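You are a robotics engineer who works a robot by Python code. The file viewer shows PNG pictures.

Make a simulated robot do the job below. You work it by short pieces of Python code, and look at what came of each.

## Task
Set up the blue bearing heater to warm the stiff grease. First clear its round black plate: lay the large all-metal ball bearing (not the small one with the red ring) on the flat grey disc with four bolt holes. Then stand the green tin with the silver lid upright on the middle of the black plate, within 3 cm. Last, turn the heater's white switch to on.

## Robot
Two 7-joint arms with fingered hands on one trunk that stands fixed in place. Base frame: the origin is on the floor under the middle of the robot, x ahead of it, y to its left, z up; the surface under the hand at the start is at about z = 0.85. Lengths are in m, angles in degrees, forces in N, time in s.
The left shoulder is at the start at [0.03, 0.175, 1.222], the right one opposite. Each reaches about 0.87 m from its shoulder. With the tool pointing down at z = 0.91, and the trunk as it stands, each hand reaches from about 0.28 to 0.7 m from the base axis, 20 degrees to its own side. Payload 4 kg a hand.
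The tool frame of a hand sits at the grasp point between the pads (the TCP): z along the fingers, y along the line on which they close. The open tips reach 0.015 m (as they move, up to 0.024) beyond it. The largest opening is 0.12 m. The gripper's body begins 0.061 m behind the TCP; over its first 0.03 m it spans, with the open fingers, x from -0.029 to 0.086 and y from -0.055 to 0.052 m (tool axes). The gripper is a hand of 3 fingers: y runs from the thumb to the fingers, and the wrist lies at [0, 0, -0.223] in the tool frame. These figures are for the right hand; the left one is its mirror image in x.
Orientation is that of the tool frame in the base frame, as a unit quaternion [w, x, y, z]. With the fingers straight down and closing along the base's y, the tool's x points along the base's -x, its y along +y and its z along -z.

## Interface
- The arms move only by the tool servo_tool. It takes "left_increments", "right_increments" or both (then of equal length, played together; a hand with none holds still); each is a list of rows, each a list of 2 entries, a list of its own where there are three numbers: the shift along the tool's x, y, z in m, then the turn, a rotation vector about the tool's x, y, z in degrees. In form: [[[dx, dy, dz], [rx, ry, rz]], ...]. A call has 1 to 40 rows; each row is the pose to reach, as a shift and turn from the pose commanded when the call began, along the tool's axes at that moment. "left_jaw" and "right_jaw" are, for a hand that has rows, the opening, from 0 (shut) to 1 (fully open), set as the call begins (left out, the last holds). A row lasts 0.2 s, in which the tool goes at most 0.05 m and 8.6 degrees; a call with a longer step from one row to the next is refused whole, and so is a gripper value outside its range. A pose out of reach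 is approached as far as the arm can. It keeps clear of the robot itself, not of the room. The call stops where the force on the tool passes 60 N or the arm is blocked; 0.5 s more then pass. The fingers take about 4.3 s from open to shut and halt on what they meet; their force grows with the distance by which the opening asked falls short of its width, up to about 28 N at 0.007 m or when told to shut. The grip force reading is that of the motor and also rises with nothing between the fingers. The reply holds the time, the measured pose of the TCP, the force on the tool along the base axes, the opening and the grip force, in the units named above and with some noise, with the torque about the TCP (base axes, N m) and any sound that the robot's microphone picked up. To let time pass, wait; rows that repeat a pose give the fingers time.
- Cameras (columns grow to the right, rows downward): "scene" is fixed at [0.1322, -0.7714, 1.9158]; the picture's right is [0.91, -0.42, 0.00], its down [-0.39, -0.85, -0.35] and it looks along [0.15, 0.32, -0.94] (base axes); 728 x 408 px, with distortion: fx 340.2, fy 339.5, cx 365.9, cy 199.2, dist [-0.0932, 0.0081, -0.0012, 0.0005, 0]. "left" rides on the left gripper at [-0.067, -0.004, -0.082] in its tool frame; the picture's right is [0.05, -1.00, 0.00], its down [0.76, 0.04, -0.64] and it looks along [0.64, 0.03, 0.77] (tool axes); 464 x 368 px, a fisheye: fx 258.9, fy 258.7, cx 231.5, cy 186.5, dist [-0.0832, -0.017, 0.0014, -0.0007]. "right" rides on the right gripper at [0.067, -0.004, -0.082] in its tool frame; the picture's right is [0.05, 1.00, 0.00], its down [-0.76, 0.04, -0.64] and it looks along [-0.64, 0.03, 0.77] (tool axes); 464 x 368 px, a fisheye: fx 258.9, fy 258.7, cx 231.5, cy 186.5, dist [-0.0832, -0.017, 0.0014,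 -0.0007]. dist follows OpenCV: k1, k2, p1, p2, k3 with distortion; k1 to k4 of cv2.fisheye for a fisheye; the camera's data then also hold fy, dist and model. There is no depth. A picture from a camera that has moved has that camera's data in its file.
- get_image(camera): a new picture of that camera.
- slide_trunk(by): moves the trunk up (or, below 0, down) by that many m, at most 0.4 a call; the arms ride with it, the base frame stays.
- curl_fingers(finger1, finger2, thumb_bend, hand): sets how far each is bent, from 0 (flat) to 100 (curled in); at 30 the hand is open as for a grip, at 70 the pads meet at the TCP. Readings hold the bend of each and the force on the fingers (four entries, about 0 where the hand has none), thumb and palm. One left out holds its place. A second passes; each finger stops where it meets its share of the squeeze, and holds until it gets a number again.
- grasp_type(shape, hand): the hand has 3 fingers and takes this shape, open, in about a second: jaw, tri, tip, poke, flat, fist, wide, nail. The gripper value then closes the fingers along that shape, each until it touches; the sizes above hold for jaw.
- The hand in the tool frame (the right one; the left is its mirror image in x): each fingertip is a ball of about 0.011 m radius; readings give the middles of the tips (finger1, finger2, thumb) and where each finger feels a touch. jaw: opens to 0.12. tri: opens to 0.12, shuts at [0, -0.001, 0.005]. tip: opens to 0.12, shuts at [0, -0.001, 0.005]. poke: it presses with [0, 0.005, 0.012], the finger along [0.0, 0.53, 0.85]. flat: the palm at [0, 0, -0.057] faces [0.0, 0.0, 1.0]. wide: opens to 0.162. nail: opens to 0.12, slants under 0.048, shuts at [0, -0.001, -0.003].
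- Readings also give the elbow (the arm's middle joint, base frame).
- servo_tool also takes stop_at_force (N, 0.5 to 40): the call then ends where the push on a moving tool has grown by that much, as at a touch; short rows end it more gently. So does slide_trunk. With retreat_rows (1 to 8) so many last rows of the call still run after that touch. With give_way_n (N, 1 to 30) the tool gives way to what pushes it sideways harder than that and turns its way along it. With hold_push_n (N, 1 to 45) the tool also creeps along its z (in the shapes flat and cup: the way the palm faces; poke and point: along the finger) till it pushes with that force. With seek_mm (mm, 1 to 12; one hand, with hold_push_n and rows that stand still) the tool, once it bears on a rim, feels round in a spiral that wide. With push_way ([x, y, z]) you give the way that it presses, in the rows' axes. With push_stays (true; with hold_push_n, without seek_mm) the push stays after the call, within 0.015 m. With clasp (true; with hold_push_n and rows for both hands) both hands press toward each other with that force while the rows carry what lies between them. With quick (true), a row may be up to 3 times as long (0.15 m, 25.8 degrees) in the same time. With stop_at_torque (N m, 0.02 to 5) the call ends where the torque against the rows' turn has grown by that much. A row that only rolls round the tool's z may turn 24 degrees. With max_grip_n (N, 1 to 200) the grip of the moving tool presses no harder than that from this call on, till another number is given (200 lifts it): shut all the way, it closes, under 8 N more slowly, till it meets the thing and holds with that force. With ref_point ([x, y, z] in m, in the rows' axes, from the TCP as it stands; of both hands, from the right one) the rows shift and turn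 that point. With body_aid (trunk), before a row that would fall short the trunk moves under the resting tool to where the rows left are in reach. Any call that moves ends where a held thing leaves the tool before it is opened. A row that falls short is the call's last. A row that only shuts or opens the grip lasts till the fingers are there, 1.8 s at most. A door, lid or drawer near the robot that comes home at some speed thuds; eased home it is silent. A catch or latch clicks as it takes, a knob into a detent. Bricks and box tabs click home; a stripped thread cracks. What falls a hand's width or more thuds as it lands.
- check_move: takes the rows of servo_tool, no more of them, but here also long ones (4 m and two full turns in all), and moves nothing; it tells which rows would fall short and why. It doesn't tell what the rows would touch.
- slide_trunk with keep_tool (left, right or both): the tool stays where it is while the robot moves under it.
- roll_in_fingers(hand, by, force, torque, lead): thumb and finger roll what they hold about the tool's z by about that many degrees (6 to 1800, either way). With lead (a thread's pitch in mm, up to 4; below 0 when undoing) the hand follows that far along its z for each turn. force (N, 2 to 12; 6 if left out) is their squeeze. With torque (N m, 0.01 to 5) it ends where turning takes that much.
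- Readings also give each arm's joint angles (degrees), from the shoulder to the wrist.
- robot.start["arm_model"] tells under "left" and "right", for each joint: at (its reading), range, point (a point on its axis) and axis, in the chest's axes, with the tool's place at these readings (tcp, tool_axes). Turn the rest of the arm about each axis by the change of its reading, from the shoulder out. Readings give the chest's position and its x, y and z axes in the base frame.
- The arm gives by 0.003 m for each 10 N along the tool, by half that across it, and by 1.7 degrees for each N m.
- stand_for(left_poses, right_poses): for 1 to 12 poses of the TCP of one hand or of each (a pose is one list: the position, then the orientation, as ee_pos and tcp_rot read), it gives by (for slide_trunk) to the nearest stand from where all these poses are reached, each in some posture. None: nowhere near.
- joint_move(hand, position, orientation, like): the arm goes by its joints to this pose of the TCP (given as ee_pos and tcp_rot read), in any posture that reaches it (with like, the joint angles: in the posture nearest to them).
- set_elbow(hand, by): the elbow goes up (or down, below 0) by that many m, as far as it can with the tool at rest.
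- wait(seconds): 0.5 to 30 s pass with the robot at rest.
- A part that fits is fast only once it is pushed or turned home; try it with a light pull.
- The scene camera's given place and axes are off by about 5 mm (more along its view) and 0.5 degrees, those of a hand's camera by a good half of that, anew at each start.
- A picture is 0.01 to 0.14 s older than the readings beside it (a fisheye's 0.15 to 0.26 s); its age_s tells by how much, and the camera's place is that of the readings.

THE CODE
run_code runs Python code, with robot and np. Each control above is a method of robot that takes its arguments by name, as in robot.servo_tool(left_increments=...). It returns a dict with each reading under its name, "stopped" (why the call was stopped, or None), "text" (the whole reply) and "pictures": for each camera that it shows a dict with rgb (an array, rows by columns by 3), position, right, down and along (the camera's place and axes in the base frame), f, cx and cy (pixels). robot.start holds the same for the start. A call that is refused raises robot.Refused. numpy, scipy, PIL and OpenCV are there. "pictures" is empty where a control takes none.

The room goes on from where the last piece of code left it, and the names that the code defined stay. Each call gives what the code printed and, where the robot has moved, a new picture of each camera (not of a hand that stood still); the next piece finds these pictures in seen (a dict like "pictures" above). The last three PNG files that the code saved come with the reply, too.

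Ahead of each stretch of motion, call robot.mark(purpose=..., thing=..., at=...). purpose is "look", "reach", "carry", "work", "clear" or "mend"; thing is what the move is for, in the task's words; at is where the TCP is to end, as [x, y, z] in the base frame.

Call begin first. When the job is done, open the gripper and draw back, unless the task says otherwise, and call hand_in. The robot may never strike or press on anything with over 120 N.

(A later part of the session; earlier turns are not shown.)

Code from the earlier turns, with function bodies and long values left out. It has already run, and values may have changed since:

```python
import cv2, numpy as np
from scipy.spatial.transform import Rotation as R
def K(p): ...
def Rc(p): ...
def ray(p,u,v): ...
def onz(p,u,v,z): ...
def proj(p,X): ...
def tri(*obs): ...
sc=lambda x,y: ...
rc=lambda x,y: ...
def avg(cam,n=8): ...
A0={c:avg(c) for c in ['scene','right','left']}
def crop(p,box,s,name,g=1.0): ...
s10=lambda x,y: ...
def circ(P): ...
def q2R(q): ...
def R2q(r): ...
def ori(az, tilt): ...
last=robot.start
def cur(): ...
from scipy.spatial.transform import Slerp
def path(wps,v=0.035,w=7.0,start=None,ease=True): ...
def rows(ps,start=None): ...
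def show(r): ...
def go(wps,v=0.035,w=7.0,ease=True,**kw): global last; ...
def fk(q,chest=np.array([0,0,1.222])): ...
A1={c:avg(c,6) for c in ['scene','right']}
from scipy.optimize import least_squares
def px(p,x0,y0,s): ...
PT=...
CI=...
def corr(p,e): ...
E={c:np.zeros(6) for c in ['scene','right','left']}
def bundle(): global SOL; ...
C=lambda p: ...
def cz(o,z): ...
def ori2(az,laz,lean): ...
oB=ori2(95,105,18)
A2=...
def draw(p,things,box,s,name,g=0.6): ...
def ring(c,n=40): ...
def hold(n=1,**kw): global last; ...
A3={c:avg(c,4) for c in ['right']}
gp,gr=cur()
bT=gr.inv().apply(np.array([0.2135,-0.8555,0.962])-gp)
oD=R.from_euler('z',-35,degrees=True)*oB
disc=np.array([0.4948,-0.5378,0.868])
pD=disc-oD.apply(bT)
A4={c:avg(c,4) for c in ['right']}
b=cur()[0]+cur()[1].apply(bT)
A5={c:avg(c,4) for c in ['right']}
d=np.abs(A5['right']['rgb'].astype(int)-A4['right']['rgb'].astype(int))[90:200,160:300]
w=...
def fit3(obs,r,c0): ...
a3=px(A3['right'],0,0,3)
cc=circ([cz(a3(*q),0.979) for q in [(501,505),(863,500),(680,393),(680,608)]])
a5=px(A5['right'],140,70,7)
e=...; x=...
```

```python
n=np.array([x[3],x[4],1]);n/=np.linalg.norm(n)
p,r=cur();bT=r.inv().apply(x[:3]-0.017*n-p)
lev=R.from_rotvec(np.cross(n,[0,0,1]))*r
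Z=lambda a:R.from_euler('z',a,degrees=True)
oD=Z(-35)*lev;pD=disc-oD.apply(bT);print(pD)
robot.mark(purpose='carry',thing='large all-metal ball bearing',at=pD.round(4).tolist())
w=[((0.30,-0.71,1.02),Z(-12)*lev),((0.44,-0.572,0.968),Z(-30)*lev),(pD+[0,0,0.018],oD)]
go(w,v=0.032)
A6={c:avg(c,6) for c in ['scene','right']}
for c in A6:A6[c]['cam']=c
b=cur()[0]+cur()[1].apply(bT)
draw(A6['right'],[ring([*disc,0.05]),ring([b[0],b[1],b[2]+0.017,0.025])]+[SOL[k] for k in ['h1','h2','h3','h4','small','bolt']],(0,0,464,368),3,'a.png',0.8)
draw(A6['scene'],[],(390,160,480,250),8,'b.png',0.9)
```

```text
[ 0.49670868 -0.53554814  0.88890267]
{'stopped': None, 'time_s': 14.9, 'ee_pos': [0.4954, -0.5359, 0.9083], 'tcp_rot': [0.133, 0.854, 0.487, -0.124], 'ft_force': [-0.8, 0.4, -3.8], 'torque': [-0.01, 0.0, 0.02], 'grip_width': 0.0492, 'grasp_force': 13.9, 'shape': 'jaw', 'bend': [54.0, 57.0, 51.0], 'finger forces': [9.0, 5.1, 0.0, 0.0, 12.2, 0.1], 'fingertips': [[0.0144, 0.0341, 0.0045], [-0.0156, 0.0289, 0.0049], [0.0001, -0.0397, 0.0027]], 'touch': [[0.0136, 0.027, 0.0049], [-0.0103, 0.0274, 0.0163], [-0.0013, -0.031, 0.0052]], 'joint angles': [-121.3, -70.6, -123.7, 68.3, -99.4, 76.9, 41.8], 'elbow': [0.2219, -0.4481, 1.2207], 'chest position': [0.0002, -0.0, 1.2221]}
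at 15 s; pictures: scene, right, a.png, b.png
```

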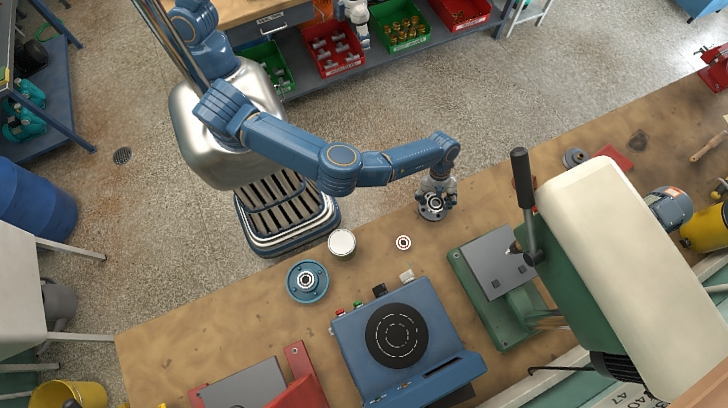

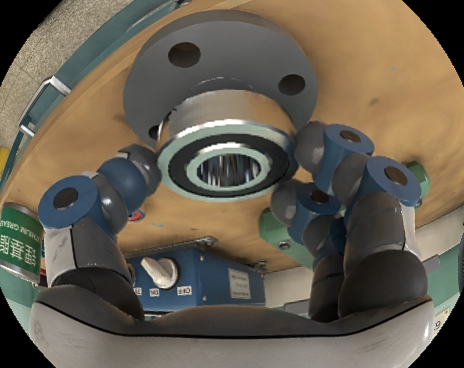

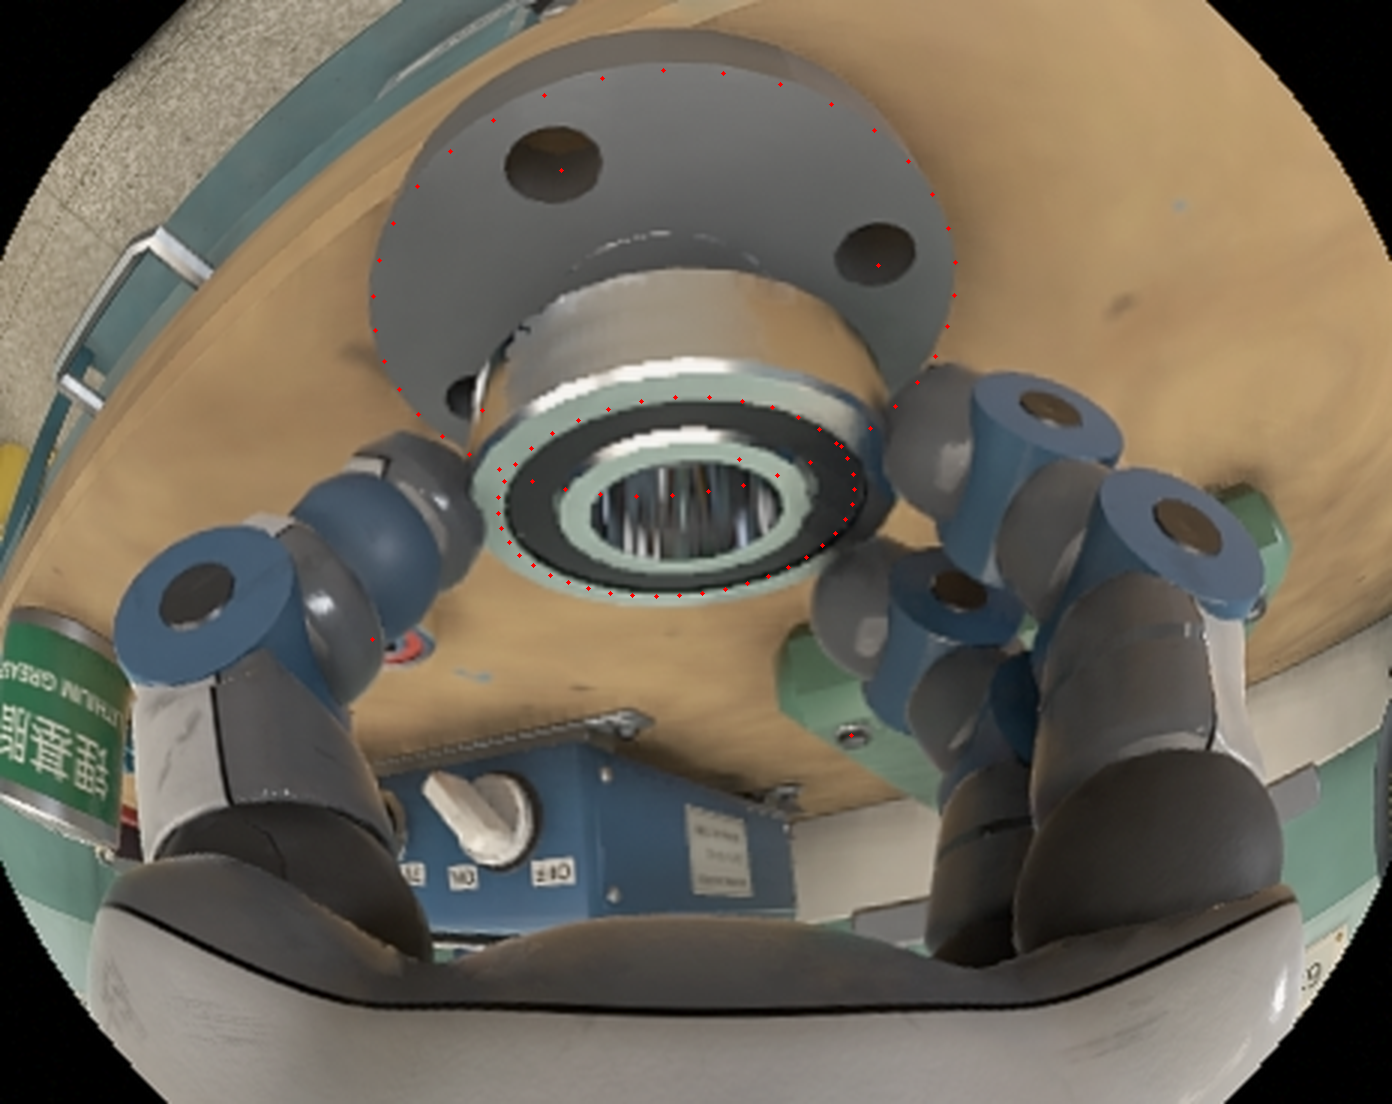

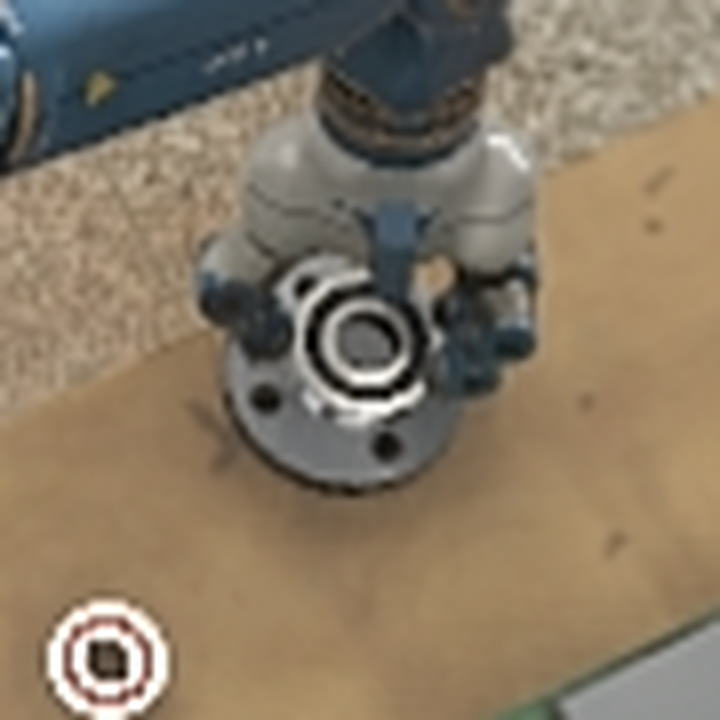

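```python
go([(pD+[0,0,-0.005],oD)],v=0.003,stop_at_force=3.5)
crop(A6['right'],(120,235,220,315),12,'a.png',0.8)
```

```text
{'stopped': "stopped in row 11 (right hand): the force on the tool changed by as much as was asked; the commanded pose now lies on the row's line, as far along as the tool got", 'time_s': 17.6, 'ee_pos': [0.4995, -0.5364, 0.8888], 'tcp_rot': [0.135, 0.853, 0.487, -0.129], 'ft_force': [1.1, 0.4, -0.6], 'torque': [0.04, 0.03, -0.05], 'grip_width': 0.0493, 'grasp_force': 13.3, 'shape': 'jaw', 'bend': [54.0, 57.0, 51.0], 'finger forces': [9.7, 5.6, 0.0, 0.0, 12.2, 0.0], 'fingertips': [[0.0144, 0.0341, 0.0045], [-0.0161, 0.0302, 0.0052], [0.0001, -0.0397, 0.0027]], 'touch': [[0.0131, 0.0267, 0.0049], [-0.0094, 0.027, 0.0156], [-0.0009, -0.0317, 0.0044]], 'joint angles': [-122.5, -73.2, -124.9, 65.6, -100.8, 75.9, 41.6], 'elbow': [0.2314, -0.4437, 1.2045], 'chest position': [0.0, 0.0003, 1.2221]}
at 18 s; pictures: scene, right, a.png
```

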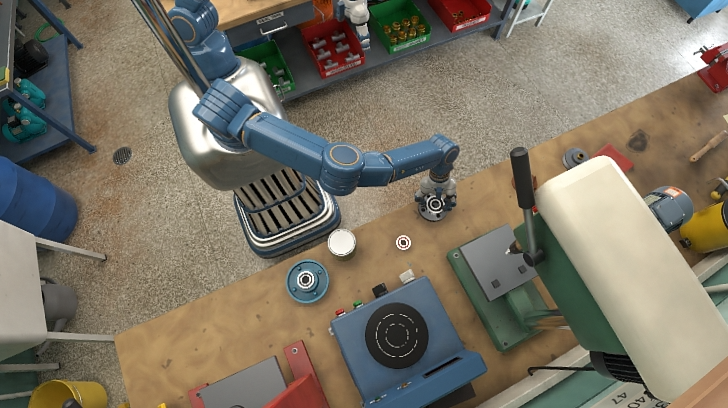

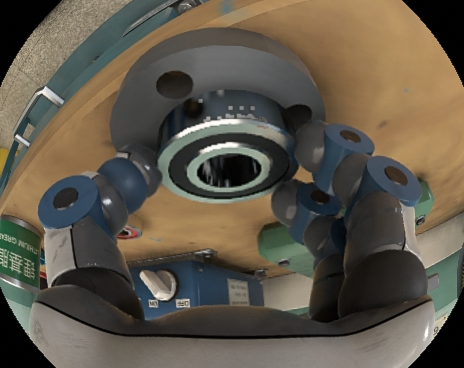

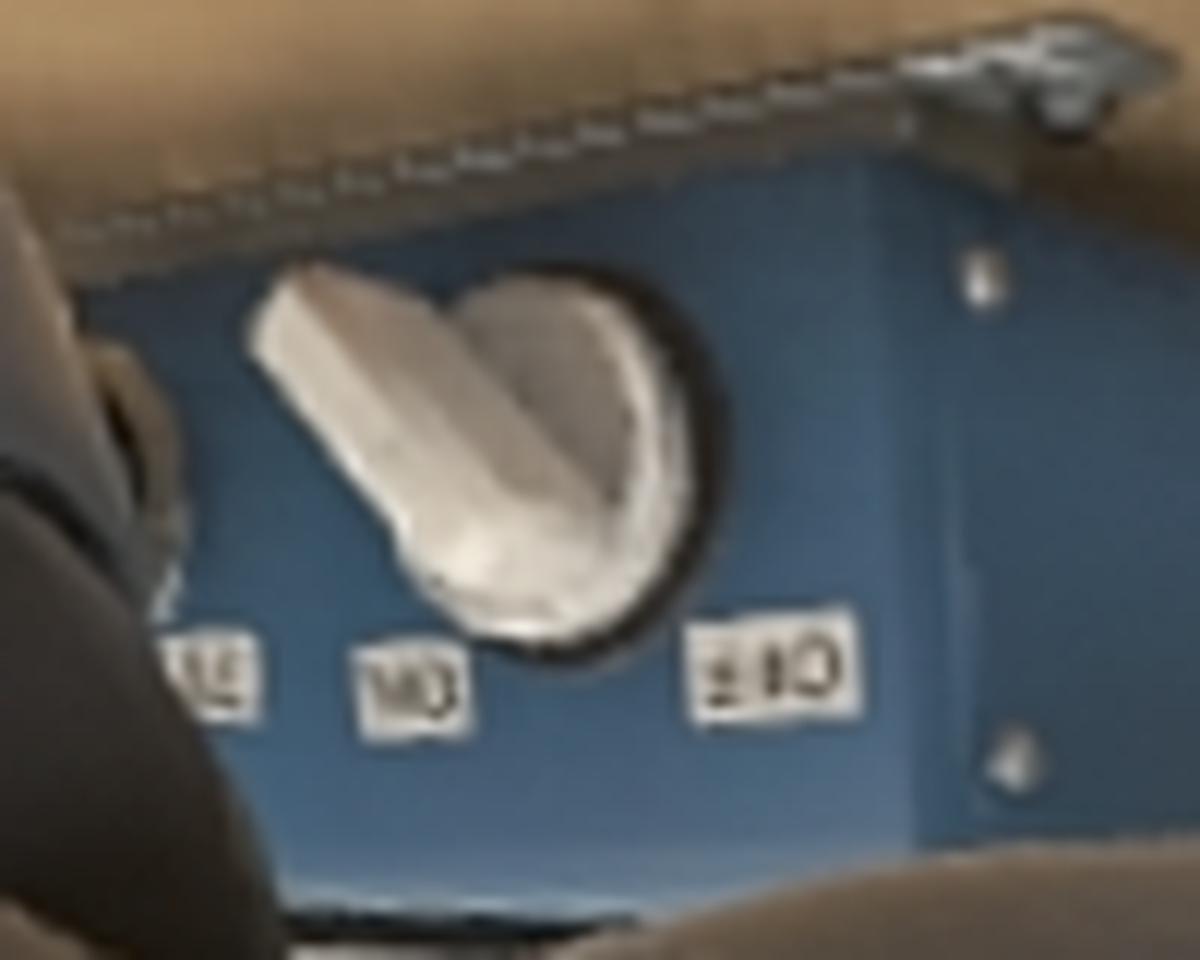

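```python
p,r=cur()
pU=p+[-0.008,0.004,0.055]
robot.mark(purpose='clear',thing='large all-metal ball bearing',at=pU.round(4).tolist())
hold(1,right_jaw=0.70)
if last['right_grip_width']>0.074:
    go([(p+[0,0,0.025],r),(pU,r)],v=0.02,right_jaw=1.0)
A7={c:avg(c,6) for c in ['scene','right']}
for c in A7:A7[c]['cam']=c
draw(A7['right'],[ring([*disc,0.05]),ring(SOL['tin']),ring([*SOL['tin'][:2],0.852,0.041])],(0,0,464,368),3,'a.png',0.8)
draw(A7['scene'],[],(390,160,480,250),8,'b.png',0.9)
# inner outline of the fingers in the tool frame (from the picture at opening 0.083)
p2=np.array([0.2148,-0.8548,1.0036]);r2=q2R([0.132,0.666,0.729,-0.082]);a2=px(A2['right'],0,0,3)
def intool(q,x):
    o=a2(*q);o,d=ray(C(o[0]),o[1],o[2]);o=r2.inv().apply(o-p2);d=r2.inv().apply(d);return (o+d*(x-o[0])/d[0]).round(3)
print([intool(q,0) for q in [(411,500),(380,570),(344,645),(333,705),(380,810),(420,880),(433,950),(520,940),(680,912)]])
print([intool(q,0.015) for q in [(992,450),(1070,560),(1055,700),(1035,780),(1012,860),(1018,940)]])
```

```text
{'stopped': None, 'time_s': 19.3, 'ee_pos': [0.4994, -0.5362, 0.8883], 'tcp_rot': [0.135, 0.853, 0.487, -0.129], 'ft_force': [0.9, -0.4, -0.1], 'mean force': [0.09, 0.12, 0.68], 'torque': [0.0, 0.0, -0.04], 'grip_width': 0.0846, 'grasp_force': 0.1, 'shape': 'jaw', 'bend': [42.0, 42.0, 41.0], 'finger forces': [0.1, 0.1, 0.0, 0.1, 0.0, 0.1], 'fingertips': [[0.0152, 0.052, 0.0051], [-0.0159, 0.0523, 0.0041], [0.0005, -0.0546, 0.0033]], 'joint angles': [-122.5, -73.2, -124.9, 65.5, -100.7, 76.0, 41.6], 'elbow': [0.2292, -0.4413, 1.2085], 'chest position': [0.0, 0.0003, 1.2221]}
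{'stopped': None, 'time_s': 21.3, 'ee_pos': [0.4914, -0.5326, 0.942], 'tcp_rot': [0.135, 0.853, 0.487, -0.129], 'ft_force': [0.0, 0.8, 0.5], 'torque': [-0.02, 0.01, -0.03], 'grip_width': 0.119, 'grasp_force': 0.0, 'shape': 'jaw', 'bend': [30.0, 30.0, 30.0], 'finger forces': [0.0, 0.1, 0.0, 0.1, 0.1, 0.0], 'fingertips': [[0.0148, 0.0709, 0.0054], [-0.0147, 0.0694, 0.0037], [-0.0003, -0.0722, 0.0027]], 'joint angles': [-120.5, -66.9, -122.1, 72.0, -97.7, 79.7, 42.5], 'elbow': [0.2151, -0.4516, 1.2411], 'chest position': [0.0, 0.0003, 1.2221]}
[array([ 0.   , -0.041,  0.003]), array([ 0.   , -0.041, -0.012]), array([ 0.   , -0.042, -0.026]), array([ 0.   , -0.04 , -0.035]), array([ 0.   , -0.031, -0.047]), array([ 0.   , -0.026, -0.054]), array([ 0.   , -0.023, -0.061]), array([ 0.   , -0.016, -0.059]), array([ 0.   , -0.002, -0.055])]
[array([ 0.015,  0.038, -0.   ]), array([ 0.015,  0.041, -0.022]), array([ 0.015,  0.031, -0.043]), array([ 0.015,  0.026, -0.051]), array([ 0.015,  0.022, -0.059]), array([ 0.015,  0.022, -0.066])]
at 21 s; pictures: scene, right, a.png, b.png
```

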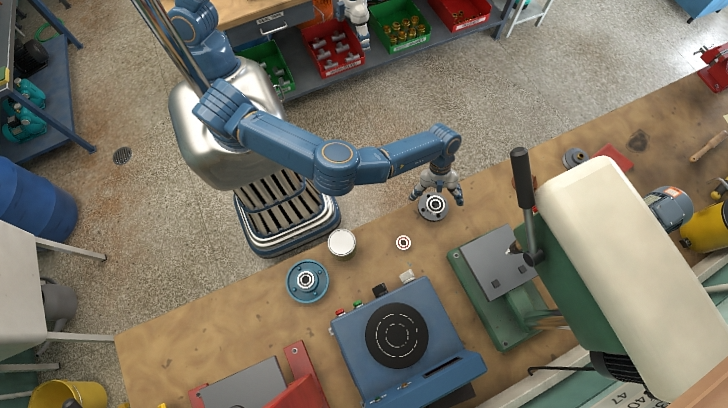

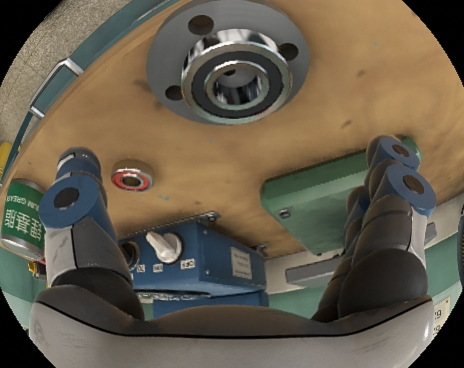

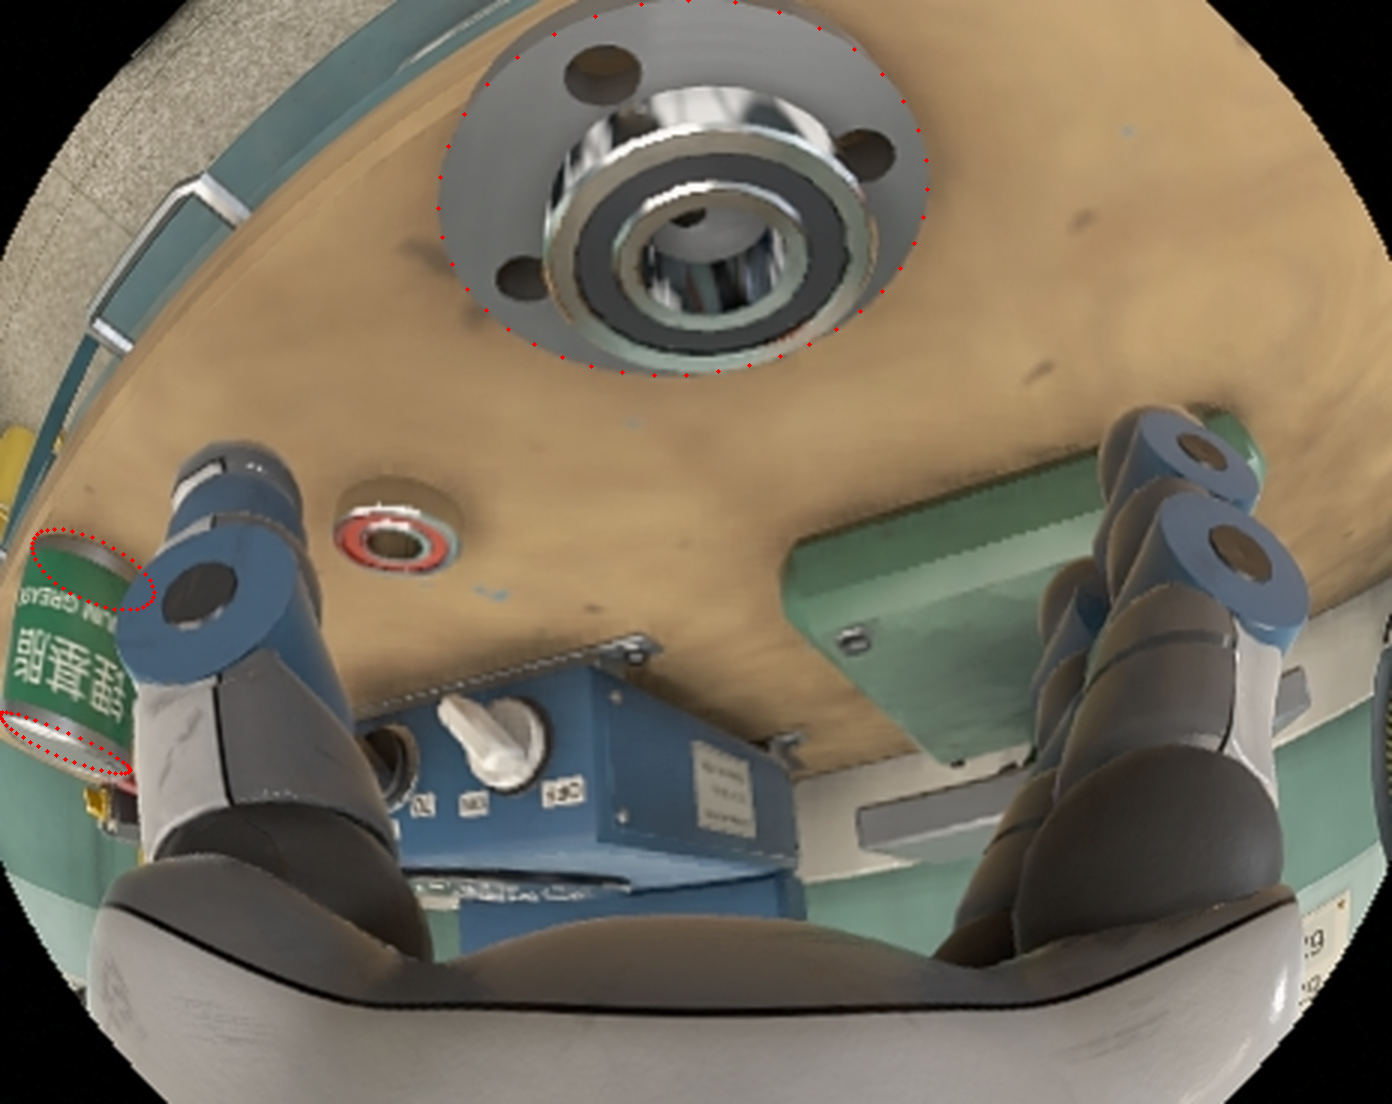

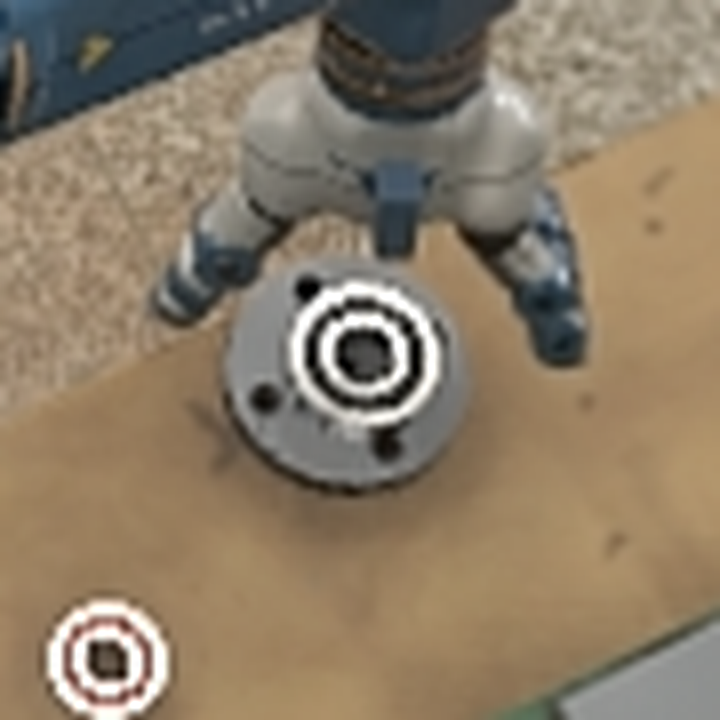

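```python
a7=px(A7['right'],0,0,3);a6=px(A6['right'],0,0,3)
PT['small'].append(a7(397,543));PT['bolt']+= [a7(853,641),a6(852,736)];PT['mark']+=[a7(492,594),a6(477,677)]
PT['h1'].append(a7(528,278));PT['h2']+=[a7(603,74),a6(553,164)];PT['h3']+=[a6(875,254)]
CI['ring2'][1].extend([a2(*q) for q in [(282,200),(962,170),(320,62),(915,42),(330,330),(915,318),(430,412)]])
CI['ring1'][1].extend([a2(*q) for q in [(421,210),(615,57),(804,195),(470,107),(755,103),(460,304)]])
bundle()
draw(A7['right'],[],(0,160,70,280),9,'a.png',0.8)
draw(A7['right'],[],(115,210,215,300),12,'b.png',0.9)
draw(A1['right'],[],(325,0,415,70),12,'c.png',1.2)
```

```text
scene [ 2.1 -0.3  1.8] [-0.31  0.54  0.45]
right [0.2 3.  2.5] [-0.3 -0.  -0.2]
left [0.  0.6 5.1] [-0.15 -0.14 -0.03]
disc [ 0.4952 -0.5382  0.8673] 0.38
small [ 0.3497 -0.6046  0.8642] 0.4
blue [ 0.0302 -0.5874  0.8988] 0.07
bolt [ 0.4713 -0.7131  0.8939] 0.43
mark [ 0.3373 -0.6717  0.8525] 0.54
spot [ 0.1602 -0.6796  0.8507] 0.0
amber [ 0.1602 -0.941   1.0339] 0.18
red [ 0.0848 -0.7142  0.9161] 0.24
green [ 0.1394 -0.7143  0.9155] 0.25
h1 [ 0.4574 -0.5361  0.8673] 0.19
h2 [ 0.4963 -0.5008  0.866 ] 1.04
h3 [ 0.5315 -0.54    0.8664] 0.22
h4 [ 0.4908 -0.5755  0.869 ] 0.25
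ring2 [ 0.2    -0.8362  0.9615  0.055 ] 0.97
ring1 [ 0.1998 -0.8365  0.9612  0.03  ] 0.64
btop [ 0.2137 -0.8569  0.9776  0.0313] 0.45
bore [ 0.2137 -0.857   0.9799  0.0129] 0.4
tin [ 0.1718 -0.5381  0.9396  0.0412] 0.26
at 21 s; pictures: a.png, b.png, c.png
```

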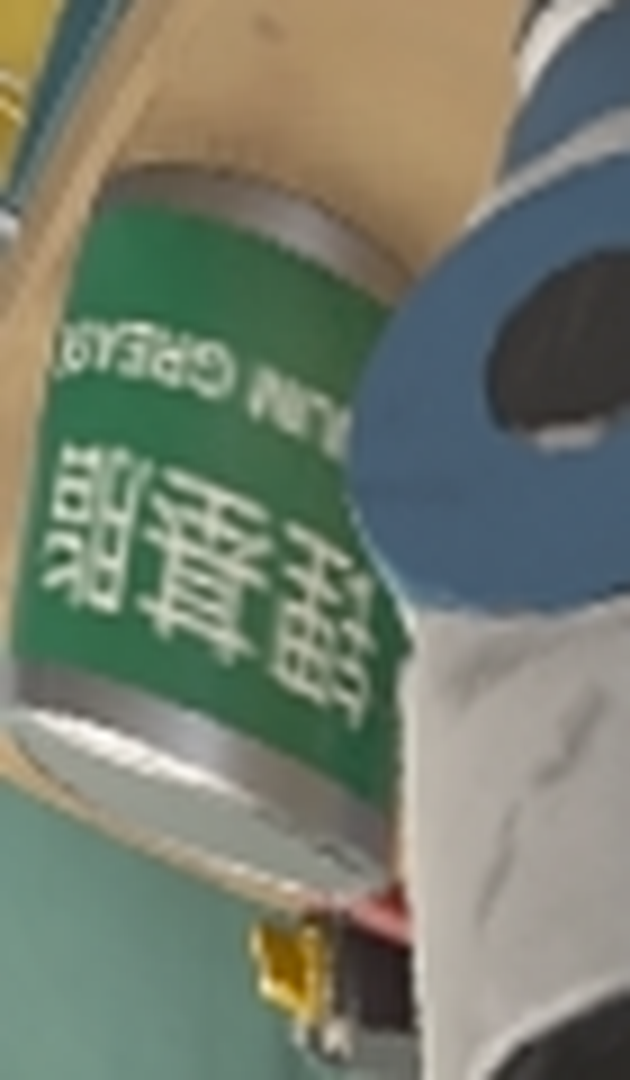

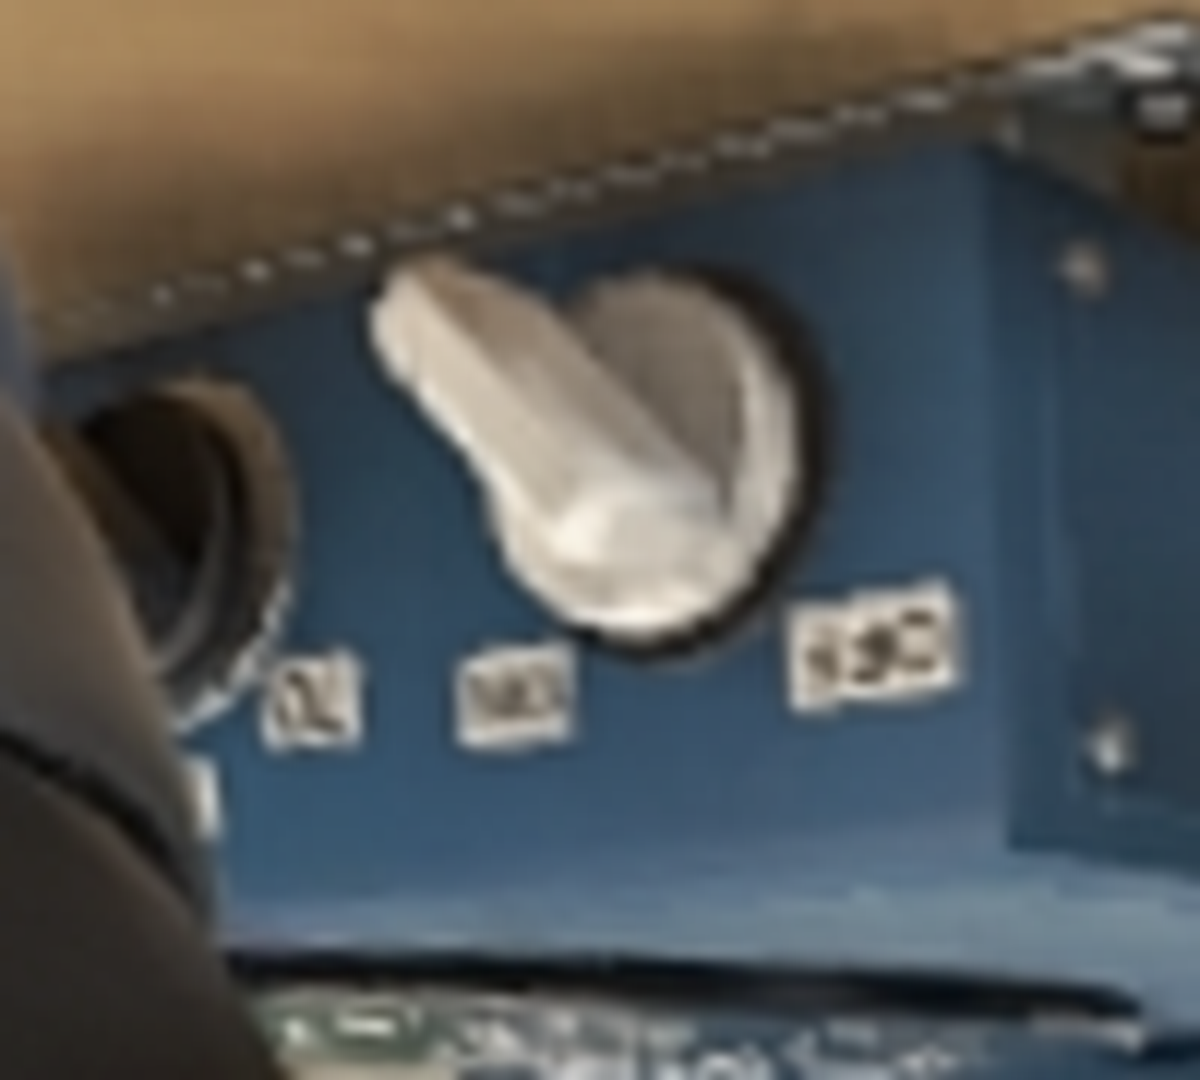

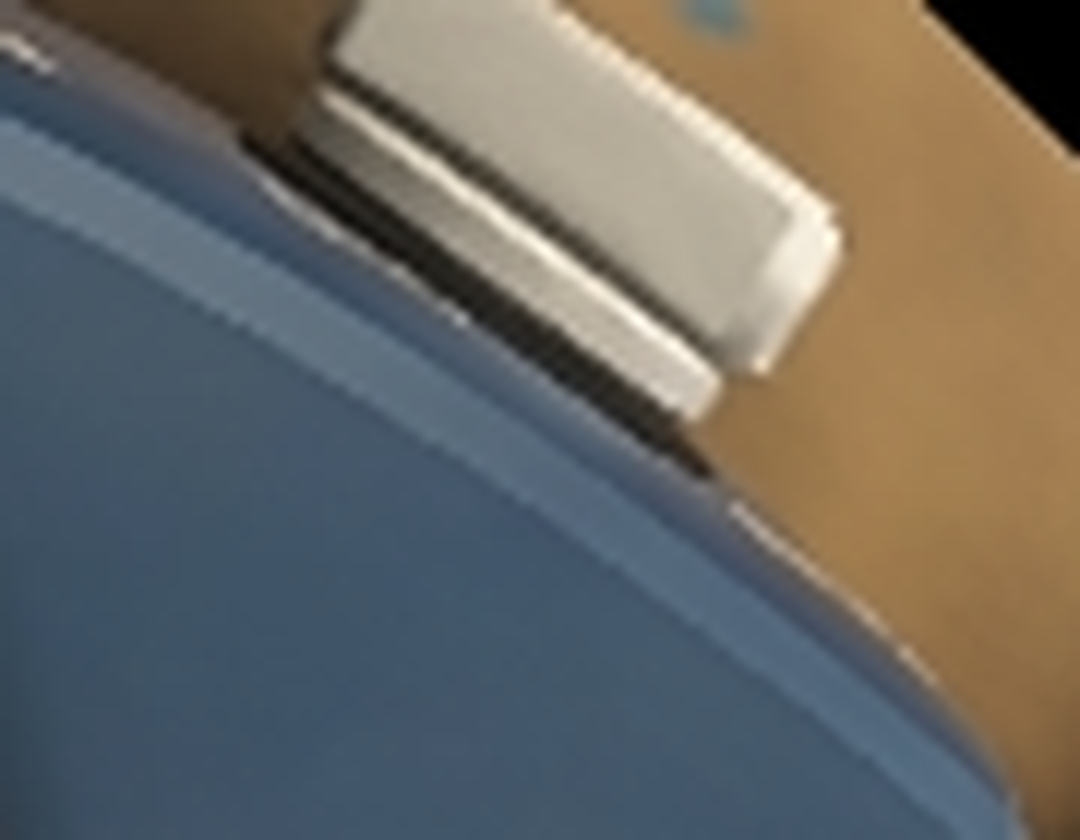

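```python
w0=px(A0['right'],110,50,7);w6=px(A6['right'],120,235,12);w7=px(A7['right'],115,210,12);w1=px(A1['right'],325,0,12)
ctri=lambda *ob:tri(*[(C(o[0]),o[1],o[2]) for o in ob])
def cy_(o,y):
    o,d=ray(C(o[0]),o[1],o[2]);return o+d*(y-o[1])/d[1]
print('ON',ctri(w0(241,845),w6(413,692),w7(516,696)))
print('OFF',ctri(w0(267,985),w6(773,668),w7(872,650),w1(830,590)))
print('top tip',ctri(w0(382,930),w6(450,560),w7(580,535),w1(835,225),s10(553,92)))
print('low tip',ctri(w0(384,795),w6(272,305),w7(392,295),s10(443,158)))
for y in [-0.722,-0.725,-0.728]:
    print(y,'bezel',circ([cy_(w7(*q),y)[[0,2]] for q in [(690,266),(780,310),(830,420),(810,540),(740,625),(650,660),(590,640)]]),circ([cy_(w6(*q),y)[[0,2]] for q in [(570,262),(670,305),(732,430),(705,555),(640,640),(560,668)]]))
t9=px(A7['right'],0,160,9)
for z in [0.94,0.943,0.946]: print(z,[round(np.linalg.norm(cz(t9(*q),z)[:2]-SOL['tin'][:2]),4) for q in [(200,762),(170,850)]])
for z in [0.85,0.853,0.856]: print(z,[round(np.linalg.norm(cz(t9(*q),z)[:2]-SOL['tin'][:2]),4) for q in [(270,182),(180,160)]])
```

```text
ON (array([ 0.2782, -0.7266,  0.9258]), [0.0002, 0.0005, 0.0007])
OFF (array([ 0.3321, -0.7265,  0.9258]), [0.0006, 0.0005, 0.0005, 0.0007])
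top tip (array([ 0.3186, -0.6916,  0.9167]), [0.003, 0.0017, 0.0019, 0.0011, 0.0019])
low tip (array([ 0.2881, -0.6933,  0.8852]), [0.0006, 0.0002, 0.0012, 0.0008])
-0.722 bezel (array([0.3074, 0.9015]), np.float64(0.047)) (array([0.3065, 0.9003]), np.float64(0.0479))
-0.725 bezel (array([0.305 , 0.9004]), np.float64(0.0475)) (array([0.3039, 0.8996]), np.float64(0.0485))
-0.728 bezel (array([0.3025, 0.8994]), np.float64(0.0481)) (array([0.3014, 0.8989]), np.float64(0.049))
0.94 [np.float64(0.0385), np.float64(0.0723)]
0.943 [np.float64(0.056), np.float64(0.0488)]
0.946 [np.float64(0.0735), np.float64(0.0255)]
0.85 [np.float64(0.0327), np.float64(0.0345)]
0.853 [np.float64(0.0395), np.float64(0.0396)]
0.856 [np.float64(0.0463), np.float64(0.0452)]
at 21 s; pictures: none, as the robot has not moved
```

```python
tin=np.array([0.1718,-0.5381,0.942])
oT=ori(-25,20);pT=np.array([tin[0],tin[1],0.913])-oT.apply([0,-0.0025,0.005])
oP=ori(-75,20);plate=np.array([0.200,-0.8362,0.9615]);pP=plate+[0,0,0.913-0.853]-oP.apply([0,-0.0025,0.005])
print(pT,pP)
p,r=cur();sl=Slerp([0,1],R.concatenate([r,oT]))
w=[((0.33,-0.535,1.0),sl(0.55)),((0.20,-0.538,1.003),sl(0.95)),(pT+[0,0,0.06],oT)]
ps=path(w+[(pT,oT),(pT+[0,0,0.06],oT),((0.18,-0.66,1.06),ori(-50,20)),(pP+[0,0,0.03],oP),(pP,oP)],v=0.04,w=8,ease=False);print(len(ps))
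ck=robot.check_move(right_increments=rows(ps))['text'];print(ck)
if 'every row' in ck:
    robot.mark(purpose='reach',thing='green tin with the silver lid',at=pT.round(4).tolist())
    go(w,v=0.033,right_jaw=1.0)
    A8={c:avg(c,6) for c in ['scene','right']}
    for c in A8:A8[c]['cam']=c
    draw(A8['right'],[ring([*tin,0.0412]),ring([*tin[:2],0.853,0.041])],(0,0,464,368),3,'a.png',0.8)
```

```text
[ 0.16919358 -0.53964305  0.91769846] [ 0.19714258 -0.83519522  1.02619846]
26
every row is in reach
right fingertips at the last pose, as now bent (base frame): [[0.131, -0.868, 1.028], [0.124, -0.84, 1.019], [0.265, -0.817, 1.025]]
{'stopped': None, 'time_s': 24.8, 'ee_pos': [0.168, -0.5371, 0.9774], 'tcp_rot': [0.038, 0.961, -0.215, 0.168], 'ft_force': [0.8, -0.5, -0.2], 'torque': [-0.02, -0.02, -0.01], 'grip_width': 0.1189, 'grasp_force': 0.1, 'shape': 'jaw', 'bend': [30.0, 30.0, 27.0], 'finger forces': [0.1, 0.0, 0.1, 0.1, 0.0, 0.0], 'fingertips': [[0.0148, 0.0709, 0.0054], [-0.0147, 0.0694, 0.0037], [-0.0003, -0.0722, 0.0027]], 'joint angles': [-38.2, -55.0, -93.2, 129.6, -93.0, 42.5, 111.0], 'elbow': [-0.1667, -0.4264, 1.332], 'chest position': [0.001, -0.0004, 1.2209]}
at 25 s; pictures: scene, right, a.png
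```

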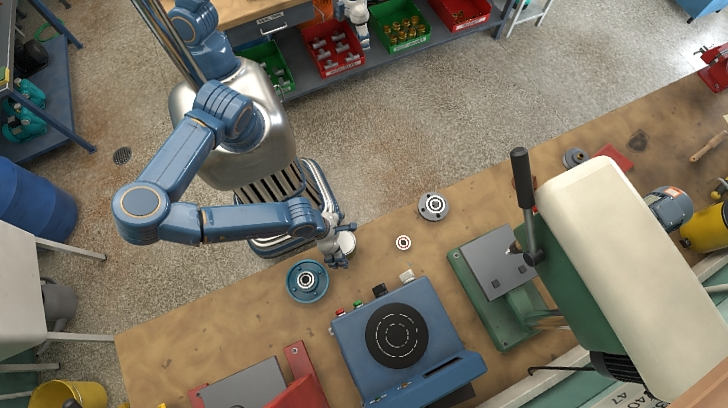

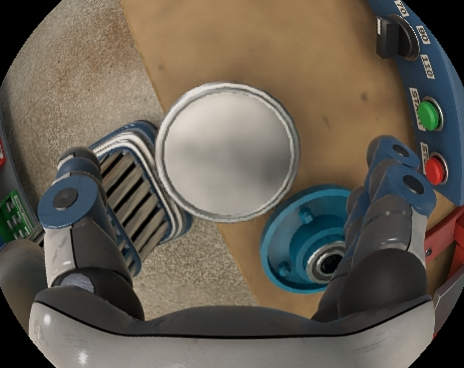

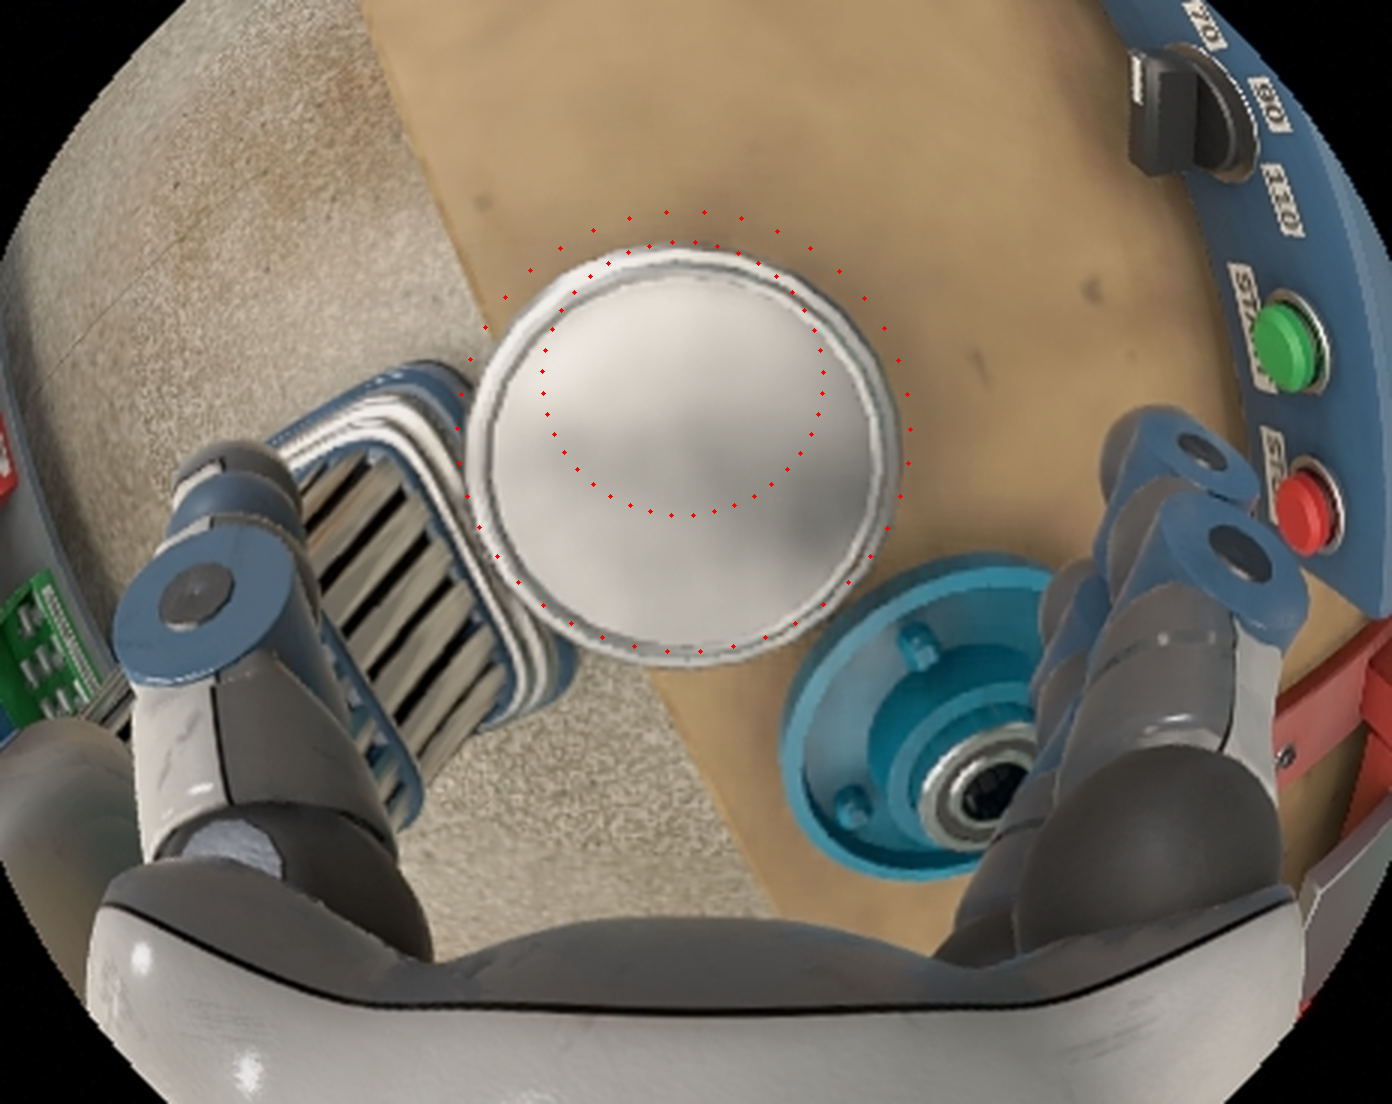

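```python
a8=px(A8['right'],0,0,3)
e8=[a8(*q) for q in [(463,455),(903,450),(683,246),(685,668)]]
print(circ([cz(o,0.942) for o in e8]))
for k,q in [('spot',(1092,290)),('green',(1280,350)),('red',(1300,516)),('blue',(993,790))]: print(k,cz(a8(*q),SOL[k][2]).round(4),SOL[k].round(4))
CI['tin'][1].extend(e8+[t9(200,762)]);PT['spot'].append(a8(1092,290))
bundle()
print(circ([cz(o,0.942) for o in e8]))
```

```text
(array([ 0.1673, -0.5361]), np.float64(0.0801))
spot [ 0.1559 -0.6757  0.8507] [ 0.1602 -0.6796  0.8507]
green [ 0.1365 -0.7063  0.9155] [ 0.1394 -0.7143  0.9155]
red [ 0.0833 -0.7064  0.9161] [ 0.0848 -0.7142  0.9161]
blue [ 0.0285 -0.5833  0.8988] [ 0.0302 -0.5874  0.8988]
scene [ 1.6 -0.8  2.4] [-0.37  0.5   0.43]
right [-1.  -1.2  4. ] [-0.39  0.19 -0.17]
left [-0.5 -0.   6.9] [-0.11 -0.24 -0.13]
disc [ 0.4948 -0.5373  0.8635] 0.34
small [ 0.3495 -0.6044  0.8598] 0.56
blue [ 0.0285 -0.5872  0.8962] 0.02
bolt [ 0.4716 -0.7123  0.89  ] 0.73
mark [ 0.3372 -0.6717  0.8481] 0.72
spot [ 0.1586 -0.6785  0.8454] 0.4
amber [ 0.1595 -0.9416  1.0292] 0.35
red [ 0.0835 -0.7141  0.9117] 0.17
green [ 0.1383 -0.7141  0.9111] 0.28
h1 [ 0.4575 -0.5354  0.8632] 0.31
h2 [ 0.4963 -0.5     0.8619] 1.24
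h3 [ 0.5314 -0.539   0.8625] 0.15
h4 [ 0.4909 -0.5745  0.8644] 0.25
ring2 [ 0.1993 -0.836   0.9569  0.0552] 0.72
ring1 [ 0.1991 -0.836   0.9569  0.03  ] 0.71
btop [ 0.2133 -0.857   0.9729  0.0315] 0.48
bore [ 0.2132 -0.8571  0.9752  0.0129] 0.41
tin [ 0.1697 -0.5366  0.9356  0.0412] 0.73
(array([ 0.1711, -0.537 ]), np.float64(0.0784))
at 25 s; pictures: none, as the robot has not moved
```

```python
Enew={k:v.copy() for k,v in E.items()}
tin=np.array([0.1686,-0.5364,0.939])
pT=np.array([tin[0],tin[1],0.910])-oT.apply([0,-0.0025,0.005])
robot.mark(purpose='reach',thing='green tin with the silver lid',at=pT.round(4).tolist())
go([(pT,oT)],v=0.016,right_jaw=0.9)
if last['stopped'] is None and max(last['right_finger forces'])<1:
    hold(3,right_jaw=0.0,max_grip_n=24)
A9={c:avg(c,4) for c in ['right']}
for c in A9:A9[c]['cam']=c
draw(A9['right'],[ring([*tin,0.0412]),cur()[0]+cur()[1].apply(last['right_fingertips'])],(0,0,464,368),3,'a.png',0.8)
```

```text
{'stopped': None, 'time_s': 26.4, 'ee_pos': [0.1656, -0.5397, 0.9163], 'tcp_rot': [0.038, 0.961, -0.214, 0.168], 'ft_force': [-0.1, 0.4, 0.1], 'torque': [-0.03, -0.04, 0.03], 'grip_width': 0.1084, 'grasp_force': 0.0, 'shape': 'jaw', 'bend': [34.0, 34.0, 34.0], 'finger forces': [0.0, 0.0, 0.1, 0.0, 0.0, 0.0], 'fingertips': [[0.0152, 0.0648, 0.0054], [-0.0149, 0.0652, 0.0047], [0.0002, -0.0655, 0.0039]], 'joint angles': [-43.6, -61.5, -103.1, 126.8, -105.2, 41.0, 115.4], 'elbow': [-0.1602, -0.4428, 1.287], 'chest position': [0.0011, -0.0003, 1.2209]}
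{'stopped': None, 'time_s': 29.6, 'ee_pos': [0.1657, -0.5402, 0.9158], 'tcp_rot': [0.039, 0.962, -0.213, 0.167], 'ft_force': [0.5, -0.1, -0.5], 'mean force': [0.06, 0.0, 0.16], 'torque': [-0.01, -0.01, 0.02], 'grip_width': 0.0751, 'grasp_force': 23.7, 'shape': 'jaw', 'bend': [50.0, 50.0, 40.0], 'finger forces': [10.8, 10.5, 0.1, 0.1, 22.1, 0.1], 'fingertips': [[0.0148, 0.0405, 0.0048], [-0.0151, 0.0402, 0.0052], [-0.0001, -0.0547, 0.0039]], 'touch': [[0.0141, 0.0342, 0.0042], [-0.0126, 0.033, 0.0053], [0.0025, -0.0463, 0.0034]], 'joint angles': [-43.7, -61.5, -103.2, 126.7, -105.2, 41.0, 115.2], 'elbow': [-0.1593, -0.4436, 1.2854], 'chest position': [0.0012, -0.0004, 1.2209]}
at 30 s; pictures: scene, right, a.png
```

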